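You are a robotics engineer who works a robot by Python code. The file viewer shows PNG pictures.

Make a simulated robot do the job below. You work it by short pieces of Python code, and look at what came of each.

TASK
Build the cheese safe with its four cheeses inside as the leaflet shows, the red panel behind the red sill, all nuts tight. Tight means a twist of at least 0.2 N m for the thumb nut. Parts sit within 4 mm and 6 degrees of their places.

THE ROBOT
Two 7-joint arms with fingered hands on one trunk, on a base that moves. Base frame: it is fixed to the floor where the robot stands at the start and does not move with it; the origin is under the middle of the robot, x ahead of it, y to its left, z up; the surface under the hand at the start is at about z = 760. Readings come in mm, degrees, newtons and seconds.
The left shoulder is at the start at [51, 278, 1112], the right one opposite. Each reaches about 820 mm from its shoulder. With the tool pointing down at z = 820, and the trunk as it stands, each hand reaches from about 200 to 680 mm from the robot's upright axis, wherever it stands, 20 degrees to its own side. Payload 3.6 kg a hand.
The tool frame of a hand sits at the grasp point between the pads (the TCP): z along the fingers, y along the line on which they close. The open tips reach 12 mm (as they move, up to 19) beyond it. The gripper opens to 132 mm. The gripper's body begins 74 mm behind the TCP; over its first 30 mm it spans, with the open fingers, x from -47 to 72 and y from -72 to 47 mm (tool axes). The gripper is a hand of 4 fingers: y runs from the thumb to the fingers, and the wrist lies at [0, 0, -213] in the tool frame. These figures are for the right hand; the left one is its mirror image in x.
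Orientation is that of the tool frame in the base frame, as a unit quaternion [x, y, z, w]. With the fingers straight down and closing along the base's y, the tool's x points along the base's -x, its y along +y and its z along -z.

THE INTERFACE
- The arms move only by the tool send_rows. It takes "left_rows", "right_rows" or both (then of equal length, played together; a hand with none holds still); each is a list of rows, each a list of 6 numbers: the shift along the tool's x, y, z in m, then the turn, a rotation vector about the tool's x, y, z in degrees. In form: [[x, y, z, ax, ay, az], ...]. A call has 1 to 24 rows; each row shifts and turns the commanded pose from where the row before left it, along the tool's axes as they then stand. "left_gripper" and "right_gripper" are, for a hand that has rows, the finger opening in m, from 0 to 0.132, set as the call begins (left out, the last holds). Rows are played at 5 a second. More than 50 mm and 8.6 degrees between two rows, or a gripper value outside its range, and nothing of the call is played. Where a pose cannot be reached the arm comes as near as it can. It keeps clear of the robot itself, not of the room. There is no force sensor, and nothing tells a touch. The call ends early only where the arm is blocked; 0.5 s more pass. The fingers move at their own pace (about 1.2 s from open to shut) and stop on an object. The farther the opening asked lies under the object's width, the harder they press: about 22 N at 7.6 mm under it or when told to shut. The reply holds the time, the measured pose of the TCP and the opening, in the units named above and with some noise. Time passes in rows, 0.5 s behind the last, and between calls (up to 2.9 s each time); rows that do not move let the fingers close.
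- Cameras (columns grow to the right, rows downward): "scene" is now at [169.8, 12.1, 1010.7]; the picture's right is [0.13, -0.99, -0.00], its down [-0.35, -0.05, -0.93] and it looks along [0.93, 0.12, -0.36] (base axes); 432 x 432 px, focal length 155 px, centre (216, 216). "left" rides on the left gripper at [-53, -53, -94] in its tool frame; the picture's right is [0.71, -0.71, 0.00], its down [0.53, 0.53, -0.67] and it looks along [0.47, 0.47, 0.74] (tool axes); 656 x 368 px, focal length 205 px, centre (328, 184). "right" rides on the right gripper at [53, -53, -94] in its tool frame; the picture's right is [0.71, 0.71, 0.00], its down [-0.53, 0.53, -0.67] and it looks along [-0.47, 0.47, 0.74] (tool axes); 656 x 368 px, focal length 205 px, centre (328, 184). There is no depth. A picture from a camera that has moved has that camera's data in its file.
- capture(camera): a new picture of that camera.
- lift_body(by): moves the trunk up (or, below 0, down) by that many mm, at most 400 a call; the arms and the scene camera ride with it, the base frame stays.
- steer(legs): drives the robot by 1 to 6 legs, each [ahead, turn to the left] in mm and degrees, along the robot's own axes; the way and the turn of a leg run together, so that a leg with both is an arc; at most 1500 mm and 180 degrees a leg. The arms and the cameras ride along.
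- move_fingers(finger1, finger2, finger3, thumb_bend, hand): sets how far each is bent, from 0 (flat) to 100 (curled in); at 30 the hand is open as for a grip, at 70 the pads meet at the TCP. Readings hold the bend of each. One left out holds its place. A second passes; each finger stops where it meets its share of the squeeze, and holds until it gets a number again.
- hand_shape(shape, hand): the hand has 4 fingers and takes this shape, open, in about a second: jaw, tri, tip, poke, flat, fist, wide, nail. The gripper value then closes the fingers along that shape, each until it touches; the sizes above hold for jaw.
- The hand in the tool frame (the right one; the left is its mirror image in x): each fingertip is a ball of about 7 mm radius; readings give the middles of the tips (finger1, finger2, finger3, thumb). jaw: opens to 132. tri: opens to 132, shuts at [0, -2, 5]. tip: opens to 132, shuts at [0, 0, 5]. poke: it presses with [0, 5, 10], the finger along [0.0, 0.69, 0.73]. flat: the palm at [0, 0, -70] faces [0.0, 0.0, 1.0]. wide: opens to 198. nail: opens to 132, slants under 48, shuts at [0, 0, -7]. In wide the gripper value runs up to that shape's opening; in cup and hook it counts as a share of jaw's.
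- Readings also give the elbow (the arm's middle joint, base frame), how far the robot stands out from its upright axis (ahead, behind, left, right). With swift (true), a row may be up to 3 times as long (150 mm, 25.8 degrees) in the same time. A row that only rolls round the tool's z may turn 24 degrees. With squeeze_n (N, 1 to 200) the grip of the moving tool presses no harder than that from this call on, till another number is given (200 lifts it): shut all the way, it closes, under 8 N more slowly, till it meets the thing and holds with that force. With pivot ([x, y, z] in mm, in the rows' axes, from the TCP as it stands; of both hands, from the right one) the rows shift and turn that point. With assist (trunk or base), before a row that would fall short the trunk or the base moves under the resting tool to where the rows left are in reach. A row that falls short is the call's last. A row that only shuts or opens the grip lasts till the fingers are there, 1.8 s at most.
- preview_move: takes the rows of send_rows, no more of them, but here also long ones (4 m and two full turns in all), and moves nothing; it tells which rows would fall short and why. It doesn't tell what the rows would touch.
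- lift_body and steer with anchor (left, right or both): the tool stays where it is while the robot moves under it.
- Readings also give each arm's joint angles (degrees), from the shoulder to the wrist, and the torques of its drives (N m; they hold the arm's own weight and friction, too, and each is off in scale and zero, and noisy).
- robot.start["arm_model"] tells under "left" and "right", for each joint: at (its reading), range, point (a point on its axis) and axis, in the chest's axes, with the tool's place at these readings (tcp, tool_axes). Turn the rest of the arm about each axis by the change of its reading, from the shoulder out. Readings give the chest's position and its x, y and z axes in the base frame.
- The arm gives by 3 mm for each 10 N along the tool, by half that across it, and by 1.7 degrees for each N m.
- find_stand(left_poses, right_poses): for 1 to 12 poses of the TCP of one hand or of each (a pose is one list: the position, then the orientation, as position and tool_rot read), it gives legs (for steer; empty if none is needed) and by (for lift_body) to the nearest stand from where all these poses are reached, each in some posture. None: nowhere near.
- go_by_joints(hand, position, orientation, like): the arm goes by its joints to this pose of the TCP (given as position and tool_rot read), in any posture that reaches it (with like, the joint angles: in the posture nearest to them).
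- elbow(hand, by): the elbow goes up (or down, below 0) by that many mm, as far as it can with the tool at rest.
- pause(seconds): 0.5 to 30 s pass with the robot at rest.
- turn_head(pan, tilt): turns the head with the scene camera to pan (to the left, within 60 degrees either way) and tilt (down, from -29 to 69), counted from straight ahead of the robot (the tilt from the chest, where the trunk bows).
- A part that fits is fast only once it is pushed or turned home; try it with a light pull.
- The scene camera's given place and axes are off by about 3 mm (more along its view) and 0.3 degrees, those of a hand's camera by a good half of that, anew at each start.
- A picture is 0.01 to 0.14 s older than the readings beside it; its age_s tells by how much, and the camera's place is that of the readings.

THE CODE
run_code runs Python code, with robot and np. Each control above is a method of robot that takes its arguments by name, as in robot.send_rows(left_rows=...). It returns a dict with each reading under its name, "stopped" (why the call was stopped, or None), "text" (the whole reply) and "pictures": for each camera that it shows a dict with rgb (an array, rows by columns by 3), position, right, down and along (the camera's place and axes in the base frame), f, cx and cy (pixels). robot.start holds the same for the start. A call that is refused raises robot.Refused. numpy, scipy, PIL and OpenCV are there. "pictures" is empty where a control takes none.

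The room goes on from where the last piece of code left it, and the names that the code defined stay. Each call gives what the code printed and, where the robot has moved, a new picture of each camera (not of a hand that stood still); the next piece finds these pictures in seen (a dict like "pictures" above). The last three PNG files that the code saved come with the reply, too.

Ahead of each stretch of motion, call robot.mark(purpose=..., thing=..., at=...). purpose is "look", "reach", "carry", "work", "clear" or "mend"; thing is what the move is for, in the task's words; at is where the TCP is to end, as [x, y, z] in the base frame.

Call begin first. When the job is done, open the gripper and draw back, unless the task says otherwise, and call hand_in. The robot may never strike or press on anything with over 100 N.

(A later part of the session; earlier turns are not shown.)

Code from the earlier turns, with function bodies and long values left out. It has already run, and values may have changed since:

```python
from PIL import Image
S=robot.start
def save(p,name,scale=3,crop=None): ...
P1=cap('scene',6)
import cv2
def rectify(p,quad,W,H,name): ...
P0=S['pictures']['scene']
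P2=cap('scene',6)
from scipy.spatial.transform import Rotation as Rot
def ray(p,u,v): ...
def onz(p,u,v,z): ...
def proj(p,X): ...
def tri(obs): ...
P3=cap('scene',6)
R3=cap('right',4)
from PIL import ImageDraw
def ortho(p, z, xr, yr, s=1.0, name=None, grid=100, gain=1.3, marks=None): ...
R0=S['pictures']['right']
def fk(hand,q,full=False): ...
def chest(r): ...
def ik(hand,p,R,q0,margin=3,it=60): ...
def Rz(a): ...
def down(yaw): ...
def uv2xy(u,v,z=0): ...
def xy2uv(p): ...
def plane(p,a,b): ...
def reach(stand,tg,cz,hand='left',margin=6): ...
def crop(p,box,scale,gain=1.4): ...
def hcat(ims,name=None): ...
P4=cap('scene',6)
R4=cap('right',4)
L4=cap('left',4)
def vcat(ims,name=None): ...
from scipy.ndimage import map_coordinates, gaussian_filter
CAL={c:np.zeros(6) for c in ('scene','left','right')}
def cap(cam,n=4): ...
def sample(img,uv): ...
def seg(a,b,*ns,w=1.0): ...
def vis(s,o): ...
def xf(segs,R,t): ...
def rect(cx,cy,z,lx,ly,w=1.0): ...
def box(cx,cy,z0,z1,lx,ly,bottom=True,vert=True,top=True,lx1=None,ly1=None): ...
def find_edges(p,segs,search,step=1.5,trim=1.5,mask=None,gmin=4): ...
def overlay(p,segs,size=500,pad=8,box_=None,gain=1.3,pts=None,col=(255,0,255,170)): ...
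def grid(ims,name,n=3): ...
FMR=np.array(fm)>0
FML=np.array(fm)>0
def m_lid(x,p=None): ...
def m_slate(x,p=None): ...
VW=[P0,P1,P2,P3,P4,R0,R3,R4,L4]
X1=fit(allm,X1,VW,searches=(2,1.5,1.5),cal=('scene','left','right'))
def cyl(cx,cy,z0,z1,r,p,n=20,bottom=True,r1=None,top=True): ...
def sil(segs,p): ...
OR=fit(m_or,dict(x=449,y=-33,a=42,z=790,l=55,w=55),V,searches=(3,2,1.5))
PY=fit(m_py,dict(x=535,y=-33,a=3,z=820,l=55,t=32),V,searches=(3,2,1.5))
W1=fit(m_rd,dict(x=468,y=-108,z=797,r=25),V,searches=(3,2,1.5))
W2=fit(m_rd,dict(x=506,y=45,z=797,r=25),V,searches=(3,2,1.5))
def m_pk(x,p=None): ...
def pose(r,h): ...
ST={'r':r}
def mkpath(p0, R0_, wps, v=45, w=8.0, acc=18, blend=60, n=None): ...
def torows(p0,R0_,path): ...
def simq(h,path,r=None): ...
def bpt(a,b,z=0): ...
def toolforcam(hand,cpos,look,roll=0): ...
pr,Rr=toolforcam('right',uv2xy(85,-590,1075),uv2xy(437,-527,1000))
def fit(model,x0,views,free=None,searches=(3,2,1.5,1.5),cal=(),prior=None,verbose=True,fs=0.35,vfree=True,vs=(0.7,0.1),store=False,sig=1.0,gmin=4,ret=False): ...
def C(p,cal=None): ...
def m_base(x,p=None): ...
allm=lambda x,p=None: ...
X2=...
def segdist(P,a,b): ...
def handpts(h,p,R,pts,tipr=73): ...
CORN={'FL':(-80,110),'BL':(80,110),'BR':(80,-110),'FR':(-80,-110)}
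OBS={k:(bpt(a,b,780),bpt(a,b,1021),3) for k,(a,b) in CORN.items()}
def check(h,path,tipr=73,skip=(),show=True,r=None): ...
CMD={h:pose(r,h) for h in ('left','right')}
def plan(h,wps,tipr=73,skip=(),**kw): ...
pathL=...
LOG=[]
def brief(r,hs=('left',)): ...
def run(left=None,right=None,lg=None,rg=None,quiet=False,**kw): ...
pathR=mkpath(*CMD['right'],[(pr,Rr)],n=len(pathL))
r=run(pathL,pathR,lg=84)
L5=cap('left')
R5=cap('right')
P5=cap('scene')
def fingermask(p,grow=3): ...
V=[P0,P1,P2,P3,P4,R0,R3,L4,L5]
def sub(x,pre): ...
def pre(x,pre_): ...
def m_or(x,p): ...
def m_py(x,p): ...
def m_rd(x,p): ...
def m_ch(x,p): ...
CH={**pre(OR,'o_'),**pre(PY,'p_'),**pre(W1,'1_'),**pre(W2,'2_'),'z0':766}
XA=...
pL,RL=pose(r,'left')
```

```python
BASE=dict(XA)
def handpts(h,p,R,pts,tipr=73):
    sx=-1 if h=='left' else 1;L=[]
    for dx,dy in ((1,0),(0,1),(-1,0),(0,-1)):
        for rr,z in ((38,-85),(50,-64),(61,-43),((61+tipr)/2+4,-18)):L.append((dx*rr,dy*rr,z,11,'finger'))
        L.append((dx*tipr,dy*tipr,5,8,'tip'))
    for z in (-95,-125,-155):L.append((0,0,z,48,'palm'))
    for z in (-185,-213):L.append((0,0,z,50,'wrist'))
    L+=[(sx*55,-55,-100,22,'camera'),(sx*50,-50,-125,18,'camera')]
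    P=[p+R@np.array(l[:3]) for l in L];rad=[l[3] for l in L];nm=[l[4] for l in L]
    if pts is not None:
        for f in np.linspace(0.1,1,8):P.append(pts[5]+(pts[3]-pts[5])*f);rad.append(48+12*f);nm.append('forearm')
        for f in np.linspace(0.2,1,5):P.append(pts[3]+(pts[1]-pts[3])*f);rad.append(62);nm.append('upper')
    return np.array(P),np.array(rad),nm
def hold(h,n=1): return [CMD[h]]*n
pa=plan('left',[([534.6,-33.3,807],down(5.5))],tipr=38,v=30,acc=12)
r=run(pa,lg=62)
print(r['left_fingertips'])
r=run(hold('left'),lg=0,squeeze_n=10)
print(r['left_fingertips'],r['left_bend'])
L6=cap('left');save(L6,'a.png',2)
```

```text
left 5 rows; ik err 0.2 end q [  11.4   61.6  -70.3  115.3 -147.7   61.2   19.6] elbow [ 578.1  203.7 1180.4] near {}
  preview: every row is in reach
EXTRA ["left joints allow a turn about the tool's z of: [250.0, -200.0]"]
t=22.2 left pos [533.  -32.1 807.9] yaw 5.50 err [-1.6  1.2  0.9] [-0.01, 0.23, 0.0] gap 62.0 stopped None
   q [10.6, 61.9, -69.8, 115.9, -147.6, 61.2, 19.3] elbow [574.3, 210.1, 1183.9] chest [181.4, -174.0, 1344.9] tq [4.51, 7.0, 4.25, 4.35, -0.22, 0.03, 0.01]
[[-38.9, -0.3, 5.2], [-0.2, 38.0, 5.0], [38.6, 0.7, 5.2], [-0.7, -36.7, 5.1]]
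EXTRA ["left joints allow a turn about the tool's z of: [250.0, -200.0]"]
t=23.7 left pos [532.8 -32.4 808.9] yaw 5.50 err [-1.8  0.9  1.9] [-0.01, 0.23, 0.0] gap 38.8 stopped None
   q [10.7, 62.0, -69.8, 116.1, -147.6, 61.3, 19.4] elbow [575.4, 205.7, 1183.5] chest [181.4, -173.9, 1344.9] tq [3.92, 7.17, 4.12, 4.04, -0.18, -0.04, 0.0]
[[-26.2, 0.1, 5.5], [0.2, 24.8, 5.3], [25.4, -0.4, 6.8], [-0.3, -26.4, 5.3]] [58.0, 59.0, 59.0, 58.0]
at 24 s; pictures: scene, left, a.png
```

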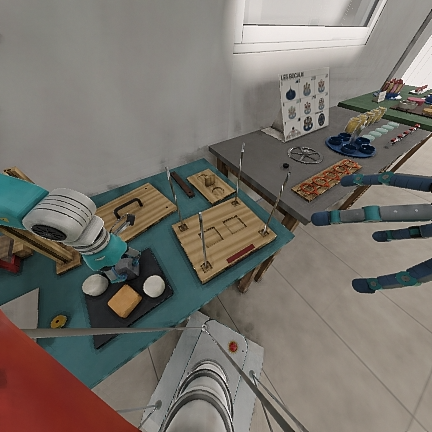

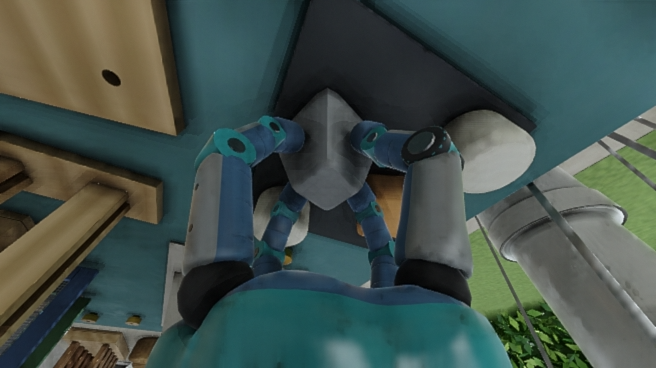

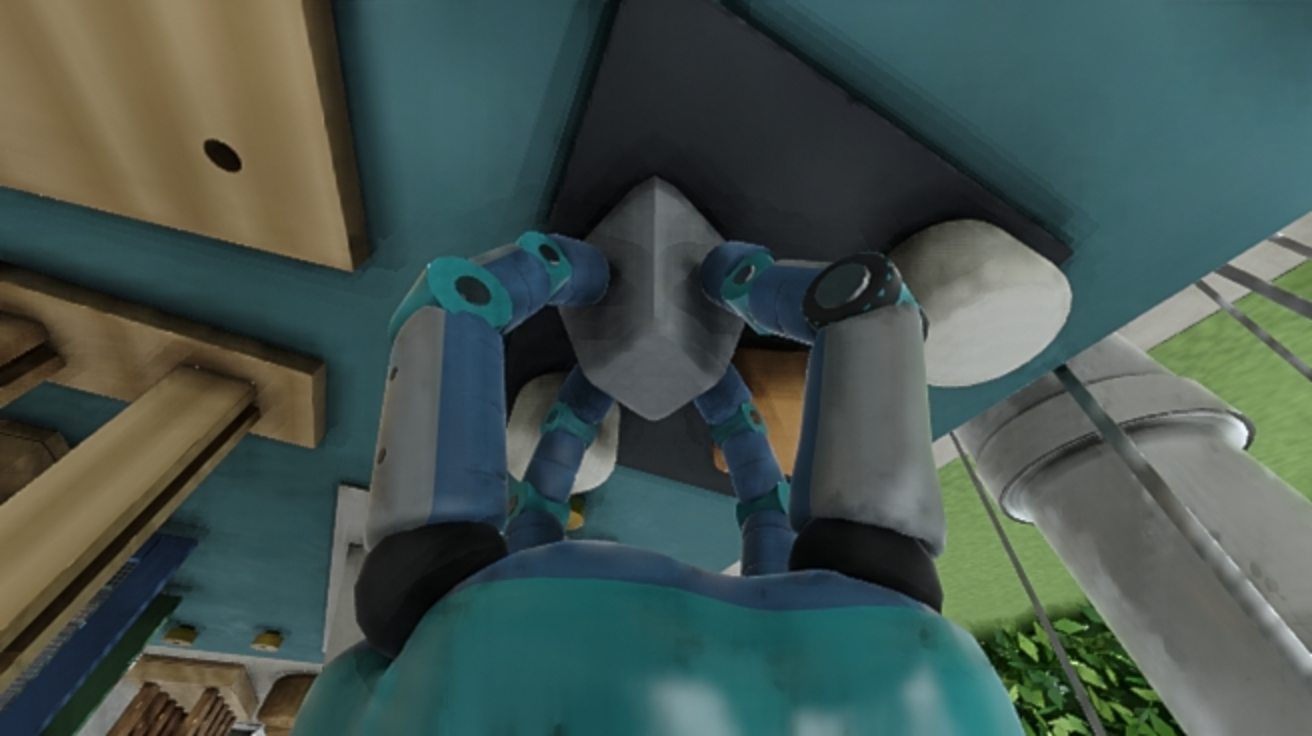

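```python
def run(left=None,right=None,lg=None,rg=None,quiet=False,**kw):
    n=max(len(left or []),len(right or []));ch=int(np.ceil(n/24));sz=int(np.ceil(n/ch))
    for c in range(ch):
        a=dict(kw);new={}
        for h,pa,g in (('left',left,lg),('right',right,rg)):
            if pa is None:continue
            pa=list(pa)+[pa[-1]]*(n-len(pa));part=pa[c*sz:(c+1)*sz]
            a[h+'_rows']=torows(*CMD[h],part);new[h]=part[-1]
            if g is not None and c==0:a[h+'_gripper']=g/1000
        r=robot.send_rows(**a);ST['r']=r;CMD.update(new)
        for h in new:LOG.append((h,r['clock'],CMD[h],pose(r,h),r[h+'_joint angles'],r[h+'_joint torques']))
        extra=[l for l in r['text'].split('\n') if l.split(':')[0] not in S and l.split(':')[0]!='' and 'joints allow' not in l]
        if extra:print('EXTRA',extra)
        if r['stopped']:print('STOPPED',r['stopped']);break
    if not quiet:brief(r,list(new))
    return r
def plan(h,wps,tipr=73,skip=(),strict=True,minc=8,**kw):
    pa=mkpath(*CMD[h],wps,**kw);b=check(h,pa,tipr,skip)
    rows=torows(*CMD[h],pa);t=''
    if len(rows)>24:
        idx=np.unique(np.round(np.linspace(0,len(pa)-1,24)).astype(int));rows=torows(*CMD[h],[pa[i] for i in idx])
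    t=robot.preview_move(**{h+'_rows':rows})['text'].split('\n')[0]
    if 'every row' not in t:print('  preview:',t)
    if strict:
        assert 'every row' in t,'not in reach'
        assert all(v[0]>=minc for v in b.values()),'too near'
    return pa
for k,(a,b) in CORN.items():OBS[k]=(bpt(a,b,780),bpt(a,b,1021),3)
A=BASE['ba']
pa=plan('left',[([534.6,-33.3,890],None,30,50),(bpt(5,175,990),down(A)),(bpt(0,48,1000),None,None,50),(bpt(0,48,862),None,35)],tipr=27)
robot.mark(purpose="carry", thing="grey pyramid cheese", at=bpt(0,48,821).tolist())
r=run(pa)
L7=cap('left');R7=cap('right');P7=cap('scene');save(L7,'a.png',2)
hcat([crop(P7,(130,110,330,310),4),crop(R7,(220,0,450,220),3.6).rotate(180)],'b.png')
```

```text
left 15 rows; ik err 0.1 end q [  38.9   31.1  -65.    90.  -131.4   80.3   28.6] elbow [ 611.1   -5.6 1142.4] near {'BL': (10, 'finger', 8), 'FL': (14, 'finger', 8)}
t=27.2 left pos [ 584.1 -285.3  863.7] yaw 18.53 err [-0.4  0.7  1.7] [-0.06, 0.34, -0.24] gap 38.4 stopped None
   q [39.4, 32.0, -65.8, 91.2, -130.5, 80.1, 29.2] elbow [614.9, -5.4, 1143.2] chest [182.0, -175.6, 1345.2] tq [10.93, 3.03, 6.27, 4.11, -0.27, 0.01, 0.03]
at 27 s; pictures: scene, left, a.png, b.png
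```

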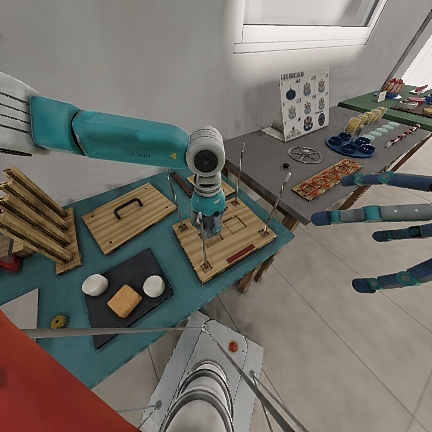

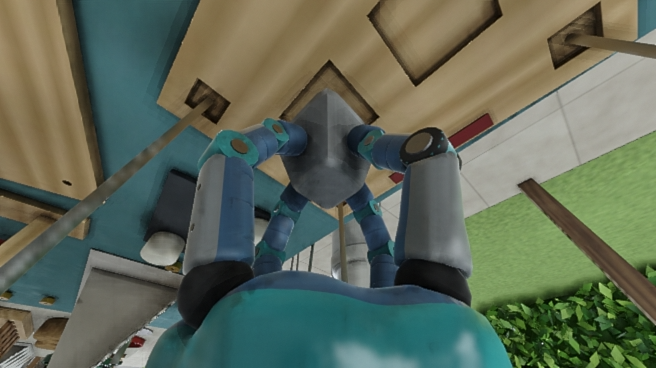

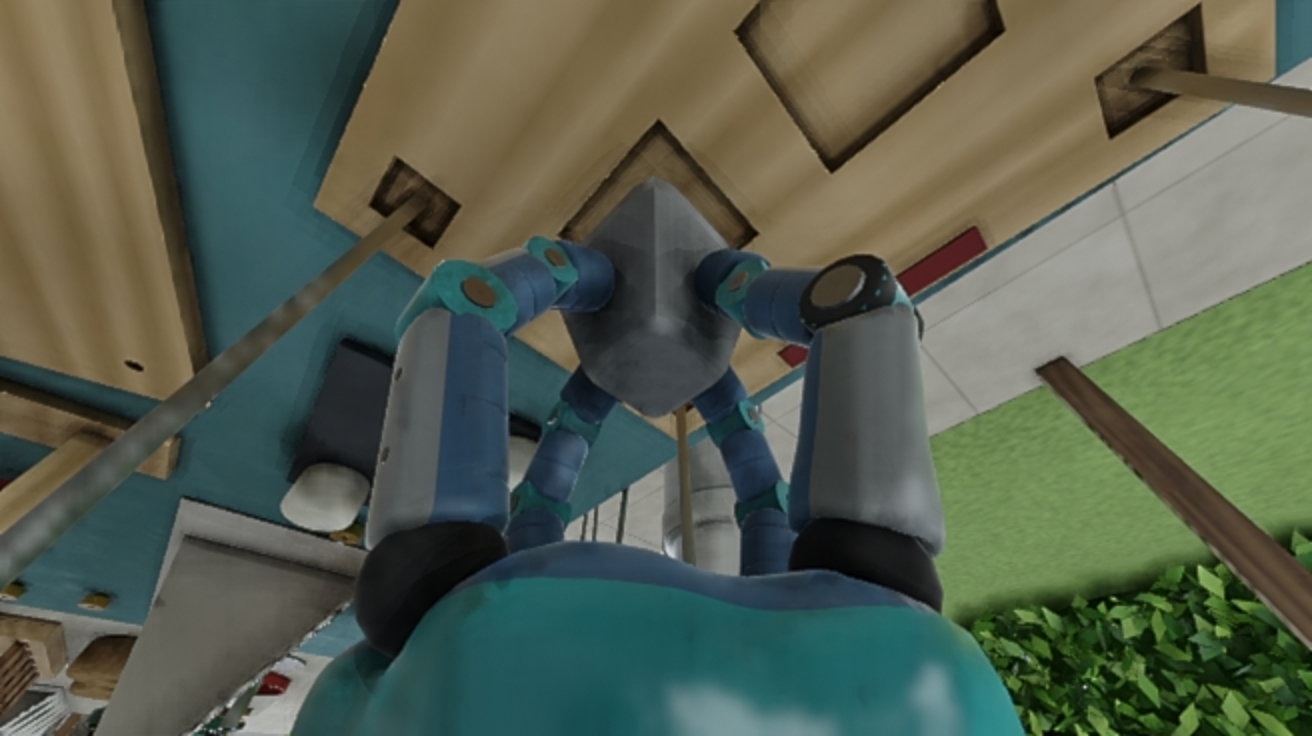

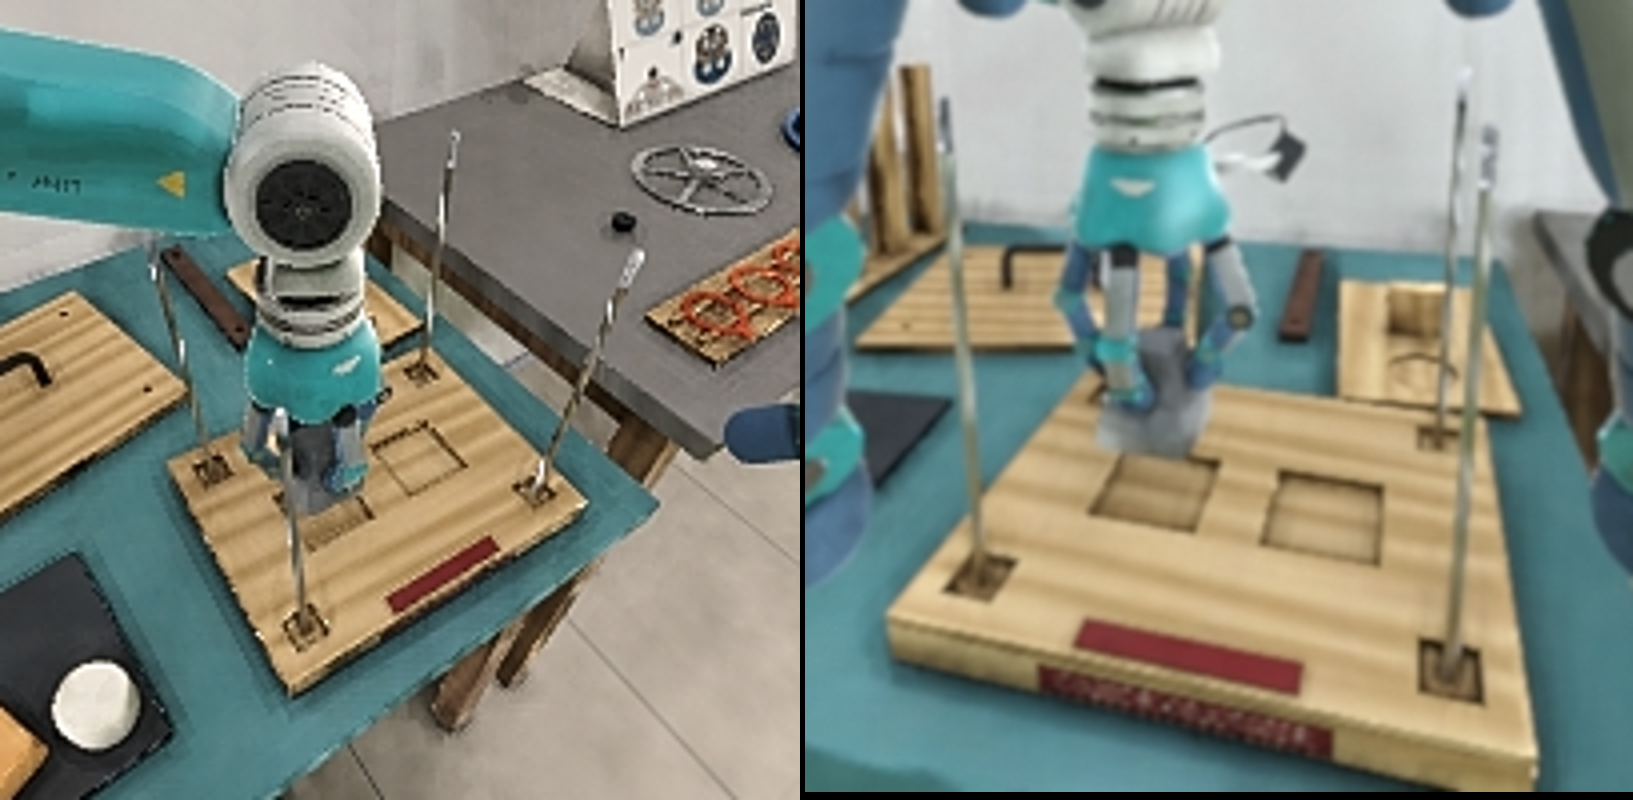

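```python
def rodsegs(c,z0,z1,r,p,w=1.0):
    o=p['position'];d=np.hypot(o[0]-c[0],o[1]-c[1]);a0=np.arctan2(o[1]-c[1],o[0]-c[0]);da=np.arccos(min(1,r/d))
    return [seg((c[0]+r*np.cos(a),c[1]+r*np.sin(a),z0),(c[0]+r*np.cos(a),c[1]+r*np.sin(a),z1),w=w) for a in (a0-da,a0+da)]
def m_b2(x,p,pk=(1,1),sock=1,rods=1,rz=(795,1005)):
    s=rect(0,x['pv'],x['bz'],x['ps'],x['ps'],w=pk[0])+rect(0,-x['pv'],x['bz'],x['ps'],x['ps'],w=pk[1])
    for a in (-1,1):
        for b in (-1,1):s+=rect(a*x['ra'],b*x['rb'],x['bz'],x['ss'],x['ss'],w=sock)
    R=Rz(x['ba']);t=np.array([x['bx'],x['by'],0]);s=xf(s,R,t)
    for a in (-1,1):
        for b in (-1,1):
            c=R@np.array([a*x['ra'],b*x['rb'],0])+t
            near=np.linalg.norm(p['position']-np.r_[c[:2],900])<420
            s+=rodsegs(c,rz[0],rz[1],x['rr'],p,w=rods*near)
    return m_base(x)+s
def polymask(p,polys):
    im=Image.new('L',(p['rgb'].shape[1],p['rgb'].shape[0]),0);d=ImageDraw.Draw(im)
    for q in polys:d.polygon([tuple(a) for a in q],fill=255)
    return np.array(im)>0
L7['mask']=fingermask(L7)|polymask(L7,[[(328,85),(375,125),(440,120),(480,200),(480,300),(180,300),(190,130),(280,120)]])
L6['mask']=fingermask(L6)|polymask(L6,[[(328,85),(375,125),(440,120),(480,200),(480,300),(180,300),(190,130),(280,120)]])
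XB=dict(XA,pv=48.3,ps=61.5,ra=80,rb=110,ss=27,rr=3)
VB=[P0,P2,P3,P4,R0,R3,R4,R5,L4,L5,L6,L7]
XB=fit(lambda x,p:m_b2(x,p)+m_lid(x),XB,VB,free=['bx','by','ba','bz','bl','bw','pv','ps','ra','rb','ss','rr','lx','ly','la','lz','ll','lw'],searches=(2.5,2,1.5),cal=('scene','left','right'),store=True,verbose=2)
overlay(L7,m_b2(XB,L7)+m_lid(XB),size=1500,box_=(0,0,656,300)).save('a.png')
```

```text
bx=599.43(0.81), by=-330.96(0.85), ba=18.80(0.08), bz=786.43(0.93), bl=221.26(0.32), bw=280.65(0.39), pv=48.05(0.09), ps=62.01(0.12), ra=80.00(0.14), rb=110.19(0.16), ss=27.35(0.11), rr=2.58(0.06), lx=772.23(1.00), ly=-10.31(0.98), la=32.83(0.10), lz=771.40(1.00), ll=221.80(0.54), lw=281.31(0.53)
  res [(536, 0.12), (522, 0.13), (409, 0.1), (568, 0.12), (650, 0.15), (362, 0.14), (522, 0.18), (1076, 0.19), (404, 0.09), (107, 0.07), (44, 0.07), (657, 0.13)]
  scene [2.15, -2.26, -1.22, -0.32, 0.03, -0.15] [0.93, 1.16, 1.01, 0.09, 0.09, 0.07]
  left [0.58, 0.09, -0.35, -0.07, -0.0, -0.05] [0.88, 0.9, 0.99, 0.1, 0.09, 0.08]
  right [-0.08, -0.95, 1.38, 0.02, -0.11, 0.03] [0.85, 0.94, 0.92, 0.07, 0.08, 0.07]
   view 0 scene [-0.06, -0.2, 0.03, 0.0, -0.02, -0.03]
   view 1 scene [0.21, -0.01, -0.04, -0.02, -0.01, 0.04]
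   view 2 scene [-0.03, 0.05, -0.07, -0.01, 0.02, -0.01]
   view 3 scene [0.04, -0.02, 0.03, -0.0, 0.01, -0.02]
   view 4 right [-0.1, 0.32, -0.57, -0.0, -0.06, -0.06]
   view 5 right [-0.23, 0.02, 0.25, -0.06, -0.05, 0.07]
   view 6 right [0.13, 0.04, 0.13, -0.02, 0.04, 0.02]
   view 7 right [0.19, -0.59, 0.34, 0.08, 0.03, -0.02]
   view 8 left [0.19, -0.05, -0.46, 0.05, 0.02, 0.02]
   view 9 left [-0.16, 0.43, 0.55, -0.04, -0.02, -0.04]
   view 10 left [0.08, -0.34, -0.02, 0.02, 0.0, 0.01]
   view 11 left [0.01, -0.02, -0.11, -0.05, -0.0, -0.01]
at 27 s; pictures: a.png
```

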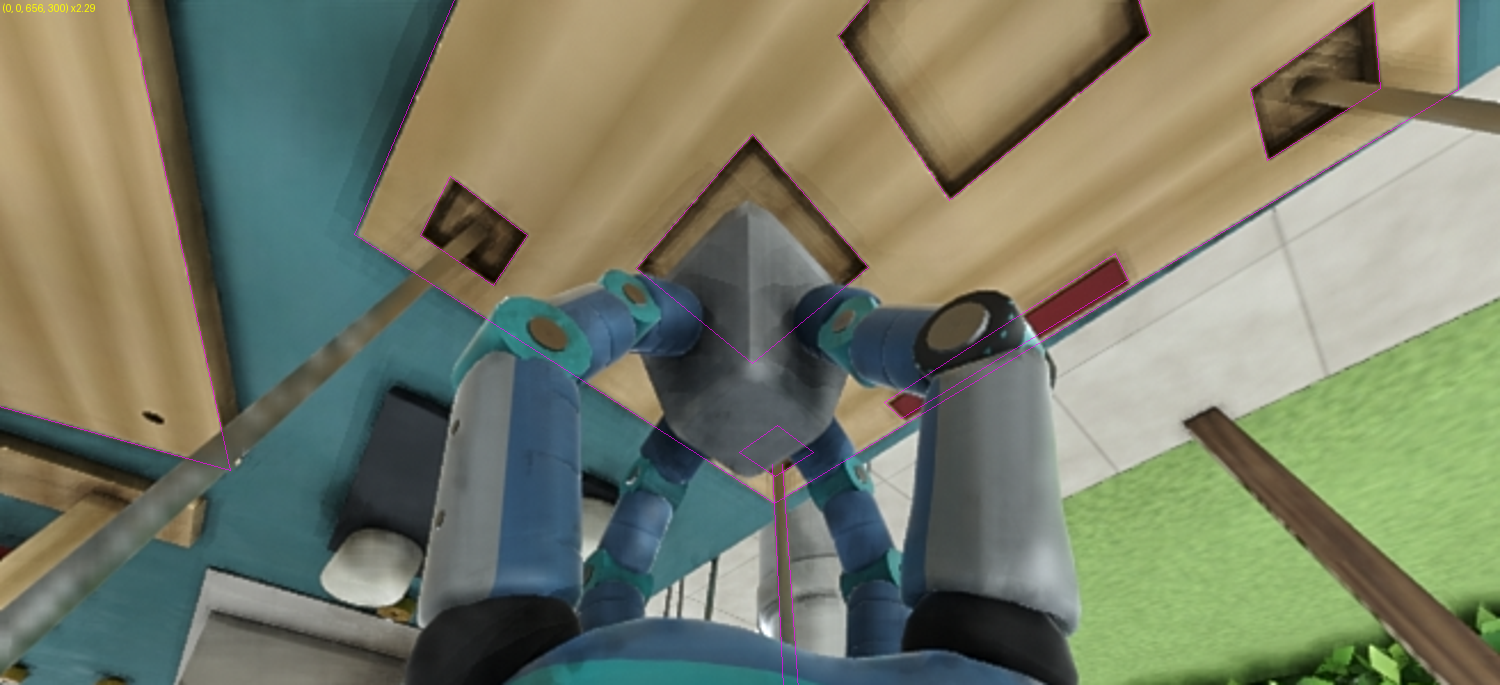

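```python
BASE=dict(XB);A=BASE['ba']
p=CMD['left'][0]
pa=plan('left',[([p[0],p[1],819.5],down(A+0.2))],tipr=27,v=20,acc=7)
r=run(pa)
L8=cap('left');R8=cap('right')
hcat([crop(L8,(180,0,480,260),3),crop(R8,(280,30,400,150),6).rotate(180)],'a.png')
```

```text
left 5 rows; ik err 0.2 end q [  37.5   28.2  -67.7   82.1 -133.    74.    26.6] elbow [ 599.3  -14.1 1130.8] near {'BL': (13, 'forearm', 4)}
t=28.6 left pos [ 584.8 -284.8  822.4] yaw 19.11 err [0.3 1.2 2.9] [0.0, 0.0, 0.11] gap 38.4 stopped None
   q [37.6, 28.9, -67.5, 83.1, -132.7, 74.4, 26.8] elbow [599.7, -9.3, 1129.9] chest [181.5, -175.2, 1345.3] tq [9.56, 2.07, 4.75, 3.59, -0.2, -0.14, 0.07]
at 29 s; pictures: scene, left, a.png
```

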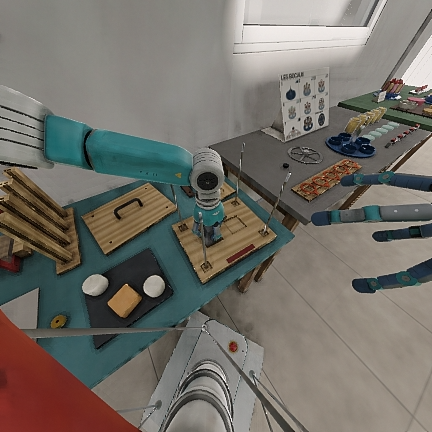

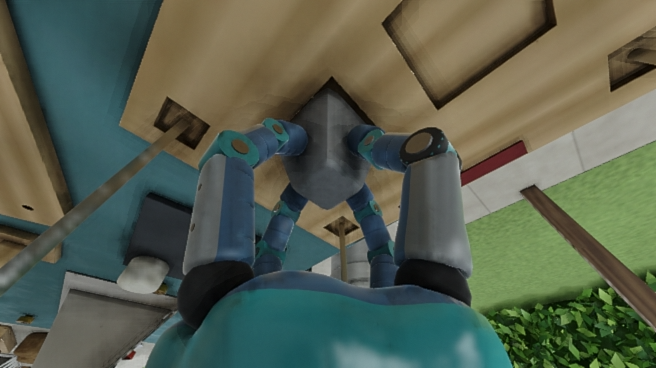

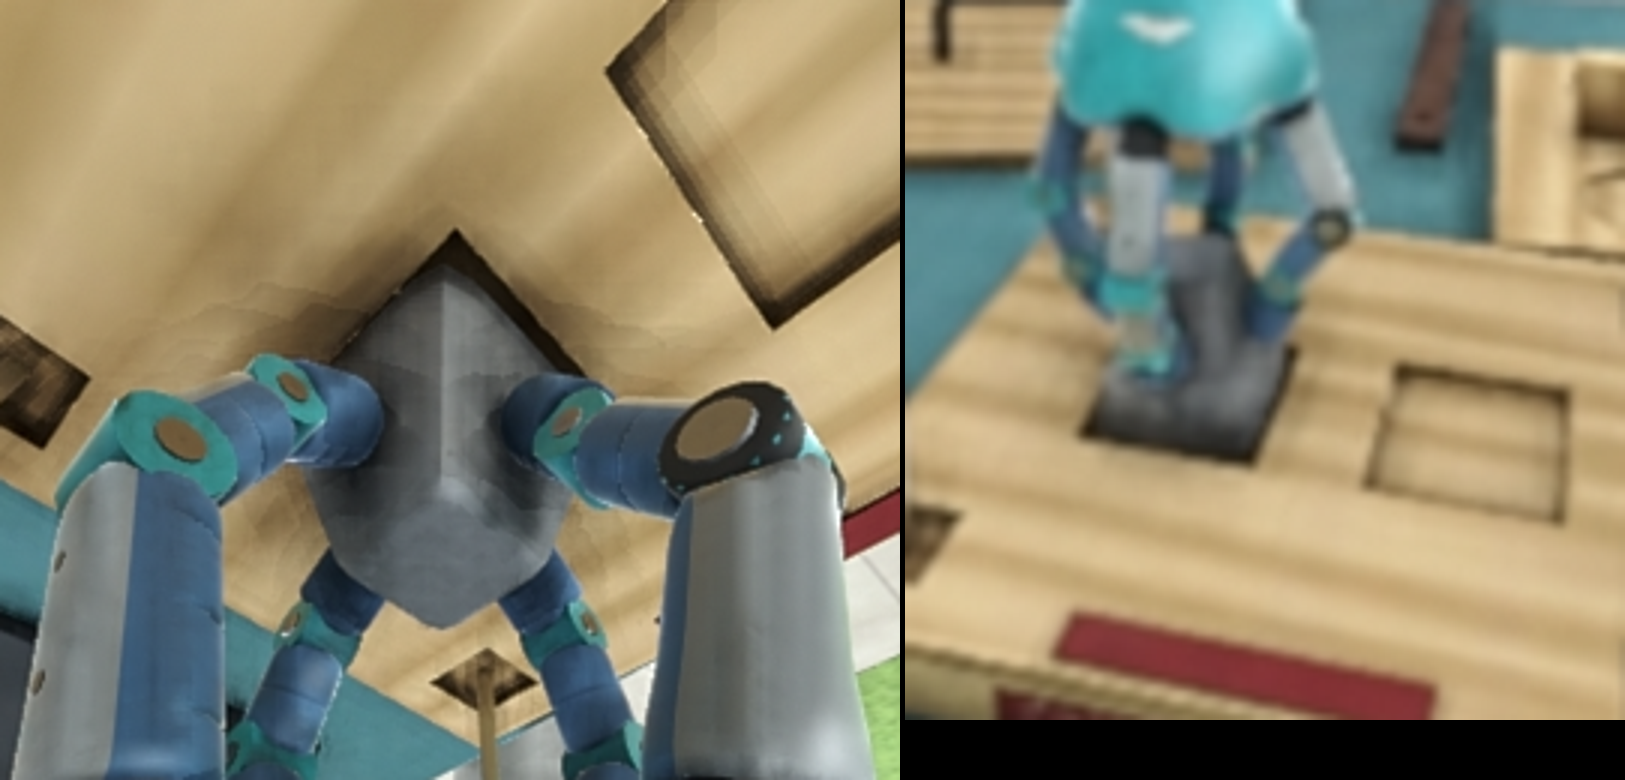

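```python
for k,(a,b) in CORN.items():OBS[k]=(bpt(a,b,780),bpt(a,b,1021),3)
ox,oy=XA['o_x'],XA['o_y']
p=CMD['left'][0]
pa=plan('left',[([p[0],p[1],1030],None,None,50),(bpt(0,185,1025),down(25),None,60),([ox+25,oy-20,890],down(45)),([ox+.5,oy-.5,835],None,30)],tipr=43)
robot.mark(purpose="clear", thing="grey pyramid cheese", at=[p[0],p[1],1030])
r=run(hold('left'),lg=72,quiet=True)
robot.mark(purpose="reach", thing="orange square cheese", at=[ox,oy,788])
r=run(pa)
L9=cap('left');L9['mask']=fingermask(L9)
o=dict(sub(XA,'o_'),z0=XA['z0'])
o=fit(m_or,o,[L9],free=['x','y','a'],searches=(4,2,1.5),vfree=False)
hcat([overlay(L9,m_or(o,L9),size=900,box_=(150,0,500,260)),crop(cap('right'),(260,10,420,170),4).rotate(180)],'a.png')
```

```text
left 16 rows; ik err 0.1 end q [   0.9   56.4  -67.8  127.6 -160.    74.4   64.8] elbow [ 533.4  219.3 1152. ] near {'BL': (16, 'forearm', 0), 'FL': (22, 'finger', 6)}
t=33.6 left pos [448.9 -36.2 836. ] yaw 44.67 err [-2.1  1.8  1. ] [0.11, 0.04, -0.33] gap 70.7 stopped None
   q [0.7, 56.4, -67.8, 128.0, -160.1, 74.9, 64.7] elbow [530.7, 220.2, 1151.9] chest [181.7, -175.3, 1345.6] tq [1.78, 5.66, 3.33, 4.98, -0.22, 0.02, 0.0]
x=450.70(0.11), y=-36.89(0.11), a=44.70(0.33)
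  res [(165, 0.24)]
at 34 s; pictures: scene, left, a.png
```

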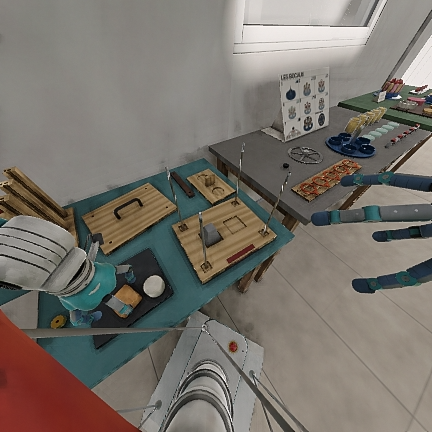

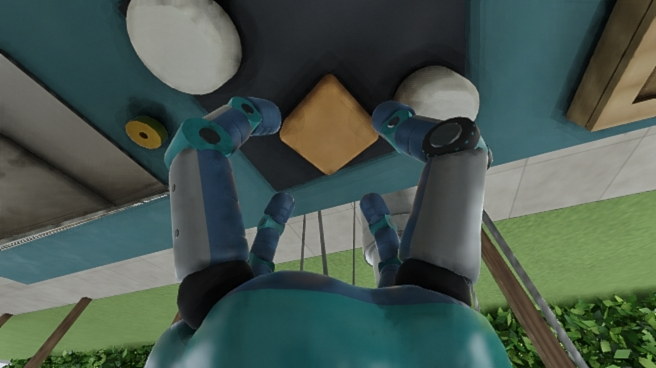

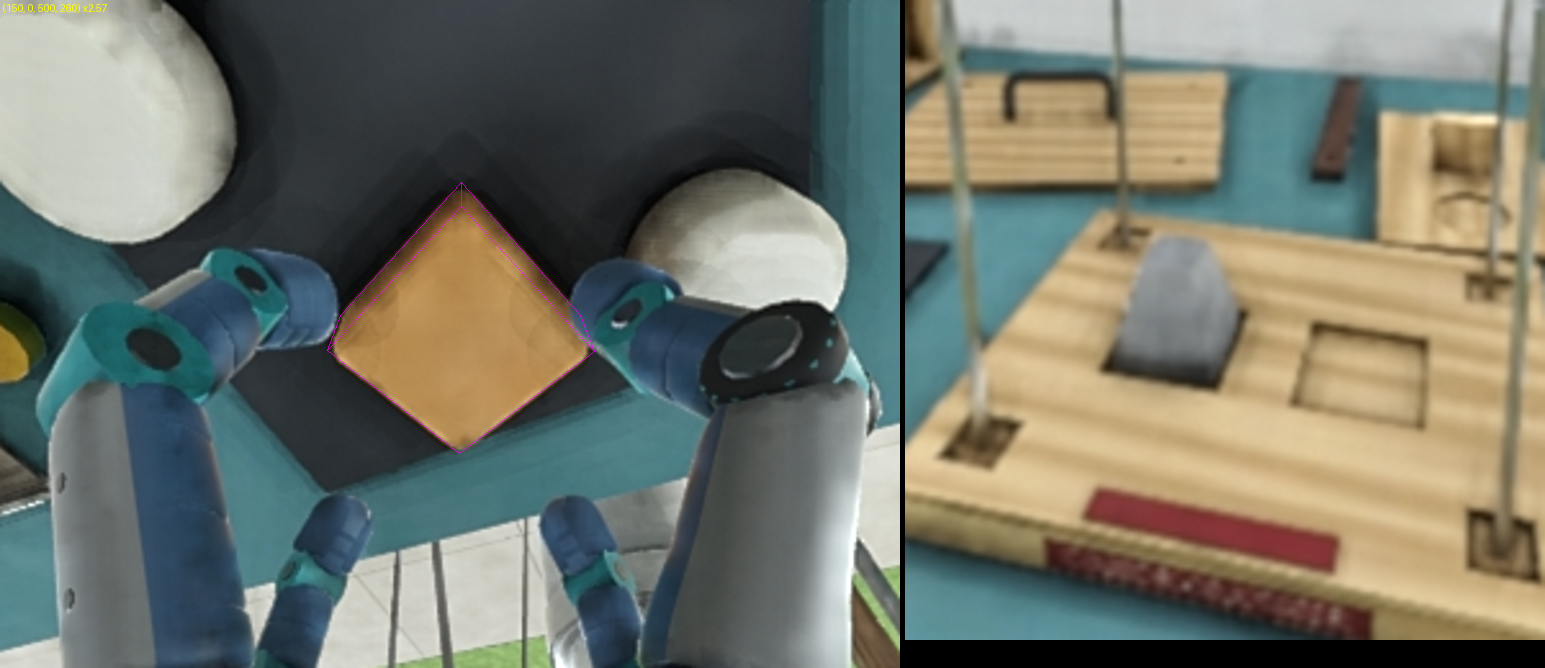

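```python
pa=plan('left',[([452.2,-38.6,787.0],down(45))],tipr=43,v=25,acc=10)
r=run(pa)
r=run(hold('left'),lg=0,squeeze_n=10)
print(r['left_fingertips'])
zg=r['left_position'][2]
p=CMD['left'][0]
pa=plan('left',[([p[0]+5,p[1]-3,860],None,30,40),(bpt(-10,200,1010),down(A+72),None,60),(bpt(0,100,1030),down(A+90),None,40),(bpt(0,-48,1020),None,None,60),(bpt(0,-48,845),None,35)],tipr=35,strict=False)
o=simq('left',pa+[(bpt(0,-48,800),pa[-1][1])]);print(o[-1][0],o[-1][2][3]);check('left',pa+[(bpt(0,-48,800),pa[-1][1])],35)
```

```text
left 5 rows; ik err 0.2 end q [   0.6   52.1  -69.1  116.9 -161.7   67.9   62.8] elbow [ 522.2  208.3 1133.9] near {'leaftop': (30, 'forearm', 4), 'leafside': (30, 'forearm', 4)}
t=35.1 left pos [451.3 -37.2 789.7] yaw 44.67 err [-0.9  1.4  2.7] [0.11, 0.04, -0.33] gap 70.7 stopped None
   q [0.3, 52.5, -68.7, 117.7, -161.5, 68.4, 62.3] elbow [522.7, 210.2, 1134.3] chest [181.7, -175.3, 1345.6] tq [1.63, 4.91, 3.05, 4.66, -0.32, 0.08, 0.07]
t=36.4 left pos [452.8 -36.  787.8] yaw 44.67 err [0.6 2.6 0.8] [0.17, 0.19, -0.33] gap 49.2 stopped None
   q [0.2, 52.6, -68.7, 117.6, -161.4, 68.2, 62.3] elbow [522.6, 212.3, 1137.7] chest [181.7, -175.3, 1345.5] tq [1.56, 5.5, 3.14, 4.39, -0.25, 0.07, 0.01]
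[[-31.0, -0.1, 5.2], [0.3, 33.6, 5.5], [33.8, -1.1, 6.0], [0.1, -31.1, 6.4]]
left 21 rows; ik err 0.2 end q [  42.6   11.4  -51.4   59.1 -139.1   79.7  101.9] elbow [ 562.3 -101.  1131. ] near {'leaftop': (32, 'forearm', 0), 'leafside': (32, 'forearm', 0), 'FL': (27, 'finger', 11), 'BL': (28, 'finger', 11)}
[  42.9    6.5  -52.3   45.5 -139.6   70.9   97.4] [ 543.6 -120.4 1128.4]
left 22 rows; ik err 0.2 end q [  42.9    6.5  -52.3   45.5 -139.6   70.9   97.4] elbow [ 543.6 -120.4 1128.4] near {'leaftop': (32, 'forearm', 0), 'leafside': (32, 'forearm', 0), 'FL': (27, 'finger', 11), 'BL': (28, 'finger', 11)}
at 36 s; pictures: scene, left
```

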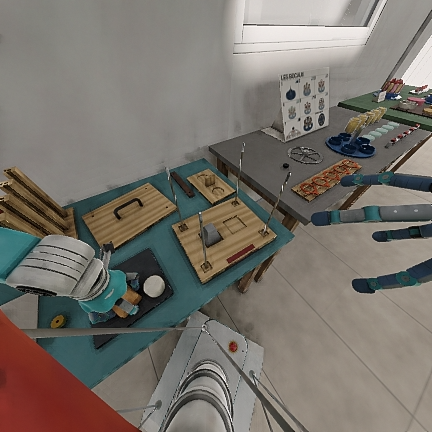

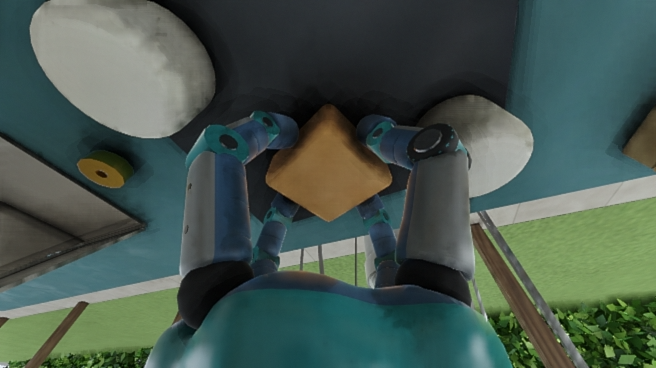

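```python
robot.mark(purpose="carry", thing="orange square cheese", at=bpt(0,-48,800).tolist())
r=run(pa)
print(r['left_fingertips'])
L10=cap('left');R10=cap('right')
HM=[(328,95),(375,110),(440,115),(480,200),(480,300),(180,300),(185,125),(260,105)]
L10['mask']=fingermask(L10)|polymask(L10,[HM])
XB=fit(lambda x,p:m_b2(x,p,pk=(p is not L10,1))+m_lid(x),XB,VB+[L10],free=['bx','by','ba','bz','lx','ly','la','lz'],searches=(3,2,1.5),cal=('scene','left','right'),store=True)
L10o=dict(L10);L10o['mask']=fingermask(L10)
pL,RL=pose(r,'left')
o=fit(m_or,dict(x=pL[0],y=pL[1],a=A,z0=pL[2]-18.5,z=pL[2]+4.3,l=54.2,w=54.2),[L10o],free=['x','y','a'],searches=(4,2,1.5),vfree=False)
BASE=dict(XB);print(bpt(0,-48),BASE['ba'])
overlay(L10,m_b2(XB,L10)+m_or(o,L10),size=1500,box_=(0,0,656,300)).save('a.png')
```

```text
t=41.8 left pos [ 614.1 -373.8  847.3] yaw -251.20 err [-0.8  2.6  2.3] [-0.16, -0.03, 0.0] gap 48.5 stopped None
   q [48.4, 16.4, -64.9, 61.4, -127.1, 74.3, 108.5] elbow [586.7, -97.6, 1154.5] chest [181.4, -174.1, 1345.6] tq [13.5, 1.83, 5.35, 3.6, -0.21, 0.08, 0.03]
[[-29.9, -0.2, 4.7], [-0.4, 31.8, 5.9], [32.8, -0.1, 4.4], [0.4, -31.0, 5.6]]
bx=599.63(0.51), by=-331.09(0.48), ba=18.81(0.07), bz=786.44(0.89), lx=772.43(0.60), ly=-10.46(0.58), la=32.81(0.10), lz=771.45(0.95)
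  res [(536, 0.12), (522, 0.14), (409, 0.1), (568, 0.12), (652, 0.16), (362, 0.14), (522, 0.18), (1076, 0.19), (404, 0.09), (107, 0.07), (44, 0.07), (660, 0.13), (230, 0.19)]
  scene [2.22, -2.4, -1.08, -0.32, 0.04, -0.14] [0.81, 1.1, 0.9, 0.09, 0.08, 0.07]
  left [0.55, -0.15, -0.63, -0.11, -0.03, -0.04] [0.55, 0.76, 0.8, 0.09, 0.08, 0.08]
  right [-0.27, -0.95, 1.45, 0.01, -0.12, 0.03] [0.69, 0.87, 0.75, 0.06, 0.07, 0.07]
x=614.67(0.12), y=-377.41(0.17), a=17.84(0.36)
  res [(138, 0.37)]
[ 615.1 -376.5    0. ] 18.810707551075936
at 42 s; pictures: scene, left, a.png
```

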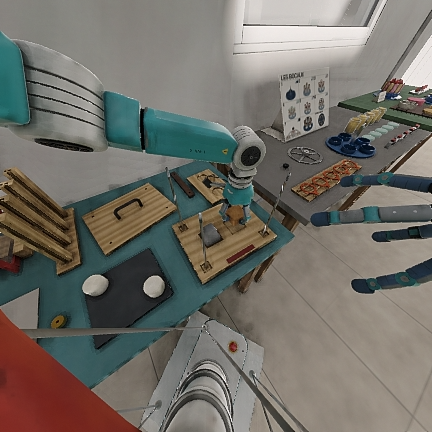

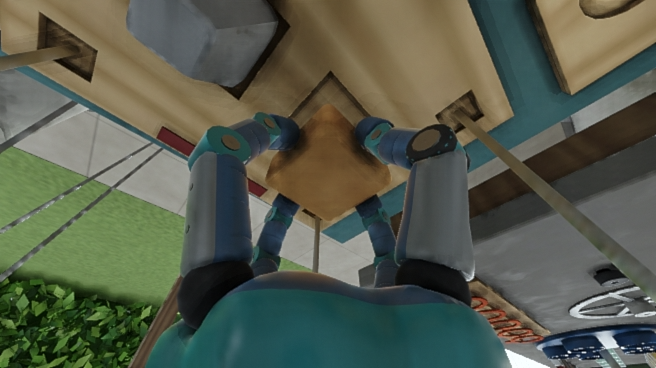

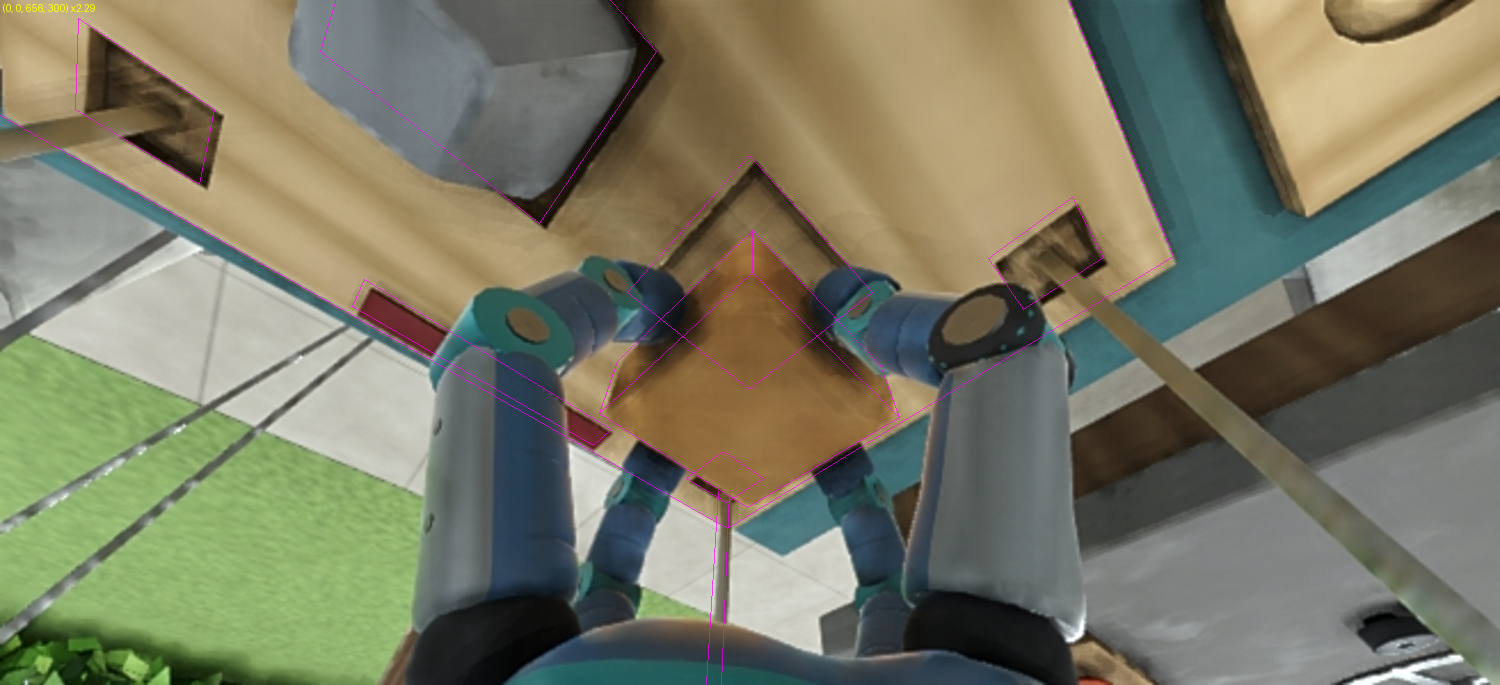

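```python
P10=cap('scene');R10['mask']=FMR;R7['mask']=FMR
for vs_ in ([P4],[P5],[P7],[P10],[R5],[R7],[R10]):
    fit(lambda x,p:m_b2(x,p,pk=(0,0),rods=0),XB,vs_,free=['bx','by','ba'],searches=(3,2,1.5),vfree=False)
L10.pop('d',None);L10['vs']=(3,0.3)
fit(lambda x,p:m_b2(x,p),XB,[L10],free=[],searches=(8,6,4,2,1.5),store=True,verbose=2)
print('cam shift',C(L10)['position']-L10['position'], 'given cam in tool',RL.T@(L10['position']-pL))
L10o=dict(L10);L10o['mask']=fingermask(L10)
o=fit(m_or,dict(x=pL[0],y=pL[1],a=A,z0=pL[2]-18.5,z=pL[2]+4.3,l=54.2,w=54.2),[L10o],free=['x','y','a'],searches=(4,2,1.5),vfree=False)
overlay(L10,m_b2(XB,L10)+m_or(o,L10),size=1500,box_=(0,0,656,300)).save('a.png')
```

```text
bx=599.51(0.30), by=-330.81(0.37), ba=18.80(0.19)
  res [(277, 0.11)]
bx=599.72(0.30), by=-330.74(0.37), ba=18.73(0.19)
  res [(276, 0.11)]
bx=599.57(0.31), by=-330.90(0.36), ba=18.69(0.19)
  res [(264, 0.1)]
bx=599.76(0.31), by=-330.96(0.39), ba=18.75(0.21)
  res [(264, 0.11)]
bx=599.68(0.13), by=-331.11(0.17), ba=18.78(0.08)
  res [(511, 0.16)]
bx=599.68(0.13), by=-329.51(0.18), ba=18.82(0.08)
  res [(499, 0.17)]
bx=599.75(0.13), by=-329.54(0.17), ba=18.83(0.08)
  res [(502, 0.17)]

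  res [(399, 0.15)]
   view 0 left [-1.52, -2.18, -0.73, -0.17, -0.12, -0.12]
cam shift [ 0.3  2.8 -0.5] given cam in tool [-52.1 -54.7 -94.1]
x=614.36(0.12), y=-375.06(0.13), a=18.62(0.36)
  res [(171, 0.3)]
at 42 s; pictures: a.png
```

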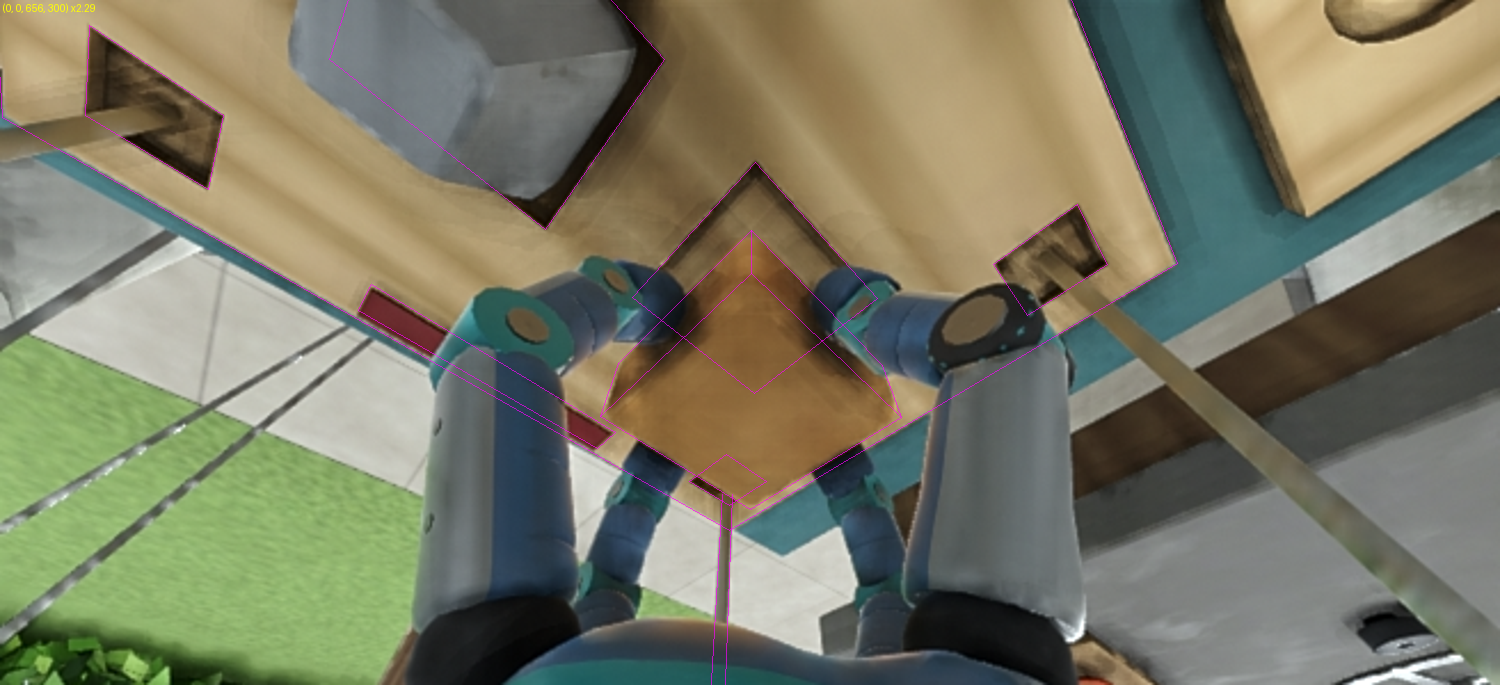

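```python
A=BASE['ba']
p=CMD['left'][0]
pa=plan('left',[([p[0]+0.7,p[1]-1.4,815],None),([p[0]+0.7,p[1]-1.4,798.5],None,10)],tipr=35,v=20,acc=7)
r=run(pa)
L11=cap('left');R11=cap('right')
hcat([crop(L11,(180,0,480,260),3),crop(R11,(250,30,370,150),6).rotate(180)],'a.png')
```

```text
left 6 rows; ik err 0.3 end q [  48.1    8.5  -65.7   43.5 -126.9   65.7  101. ] elbow [ 558. -128. 1146.] near {'BL': (37, 'forearm', 5)}
t=43.5 left pos [ 613.4 -377.8  802. ] yaw -251.20 err [-2.2 -0.   3.5] [-0.16, -0.03, 0.0] gap 48.5 stopped None
   q [47.7, 10.0, -66.0, 47.0, -127.3, 66.8, 102.8] elbow [562.6, -121.6, 1144.7] chest [181.2, -173.9, 1345.6] tq [12.9, 1.14, 4.45, 3.32, -0.33, -0.03, 0.04]
at 44 s; pictures: scene, left, a.png
```

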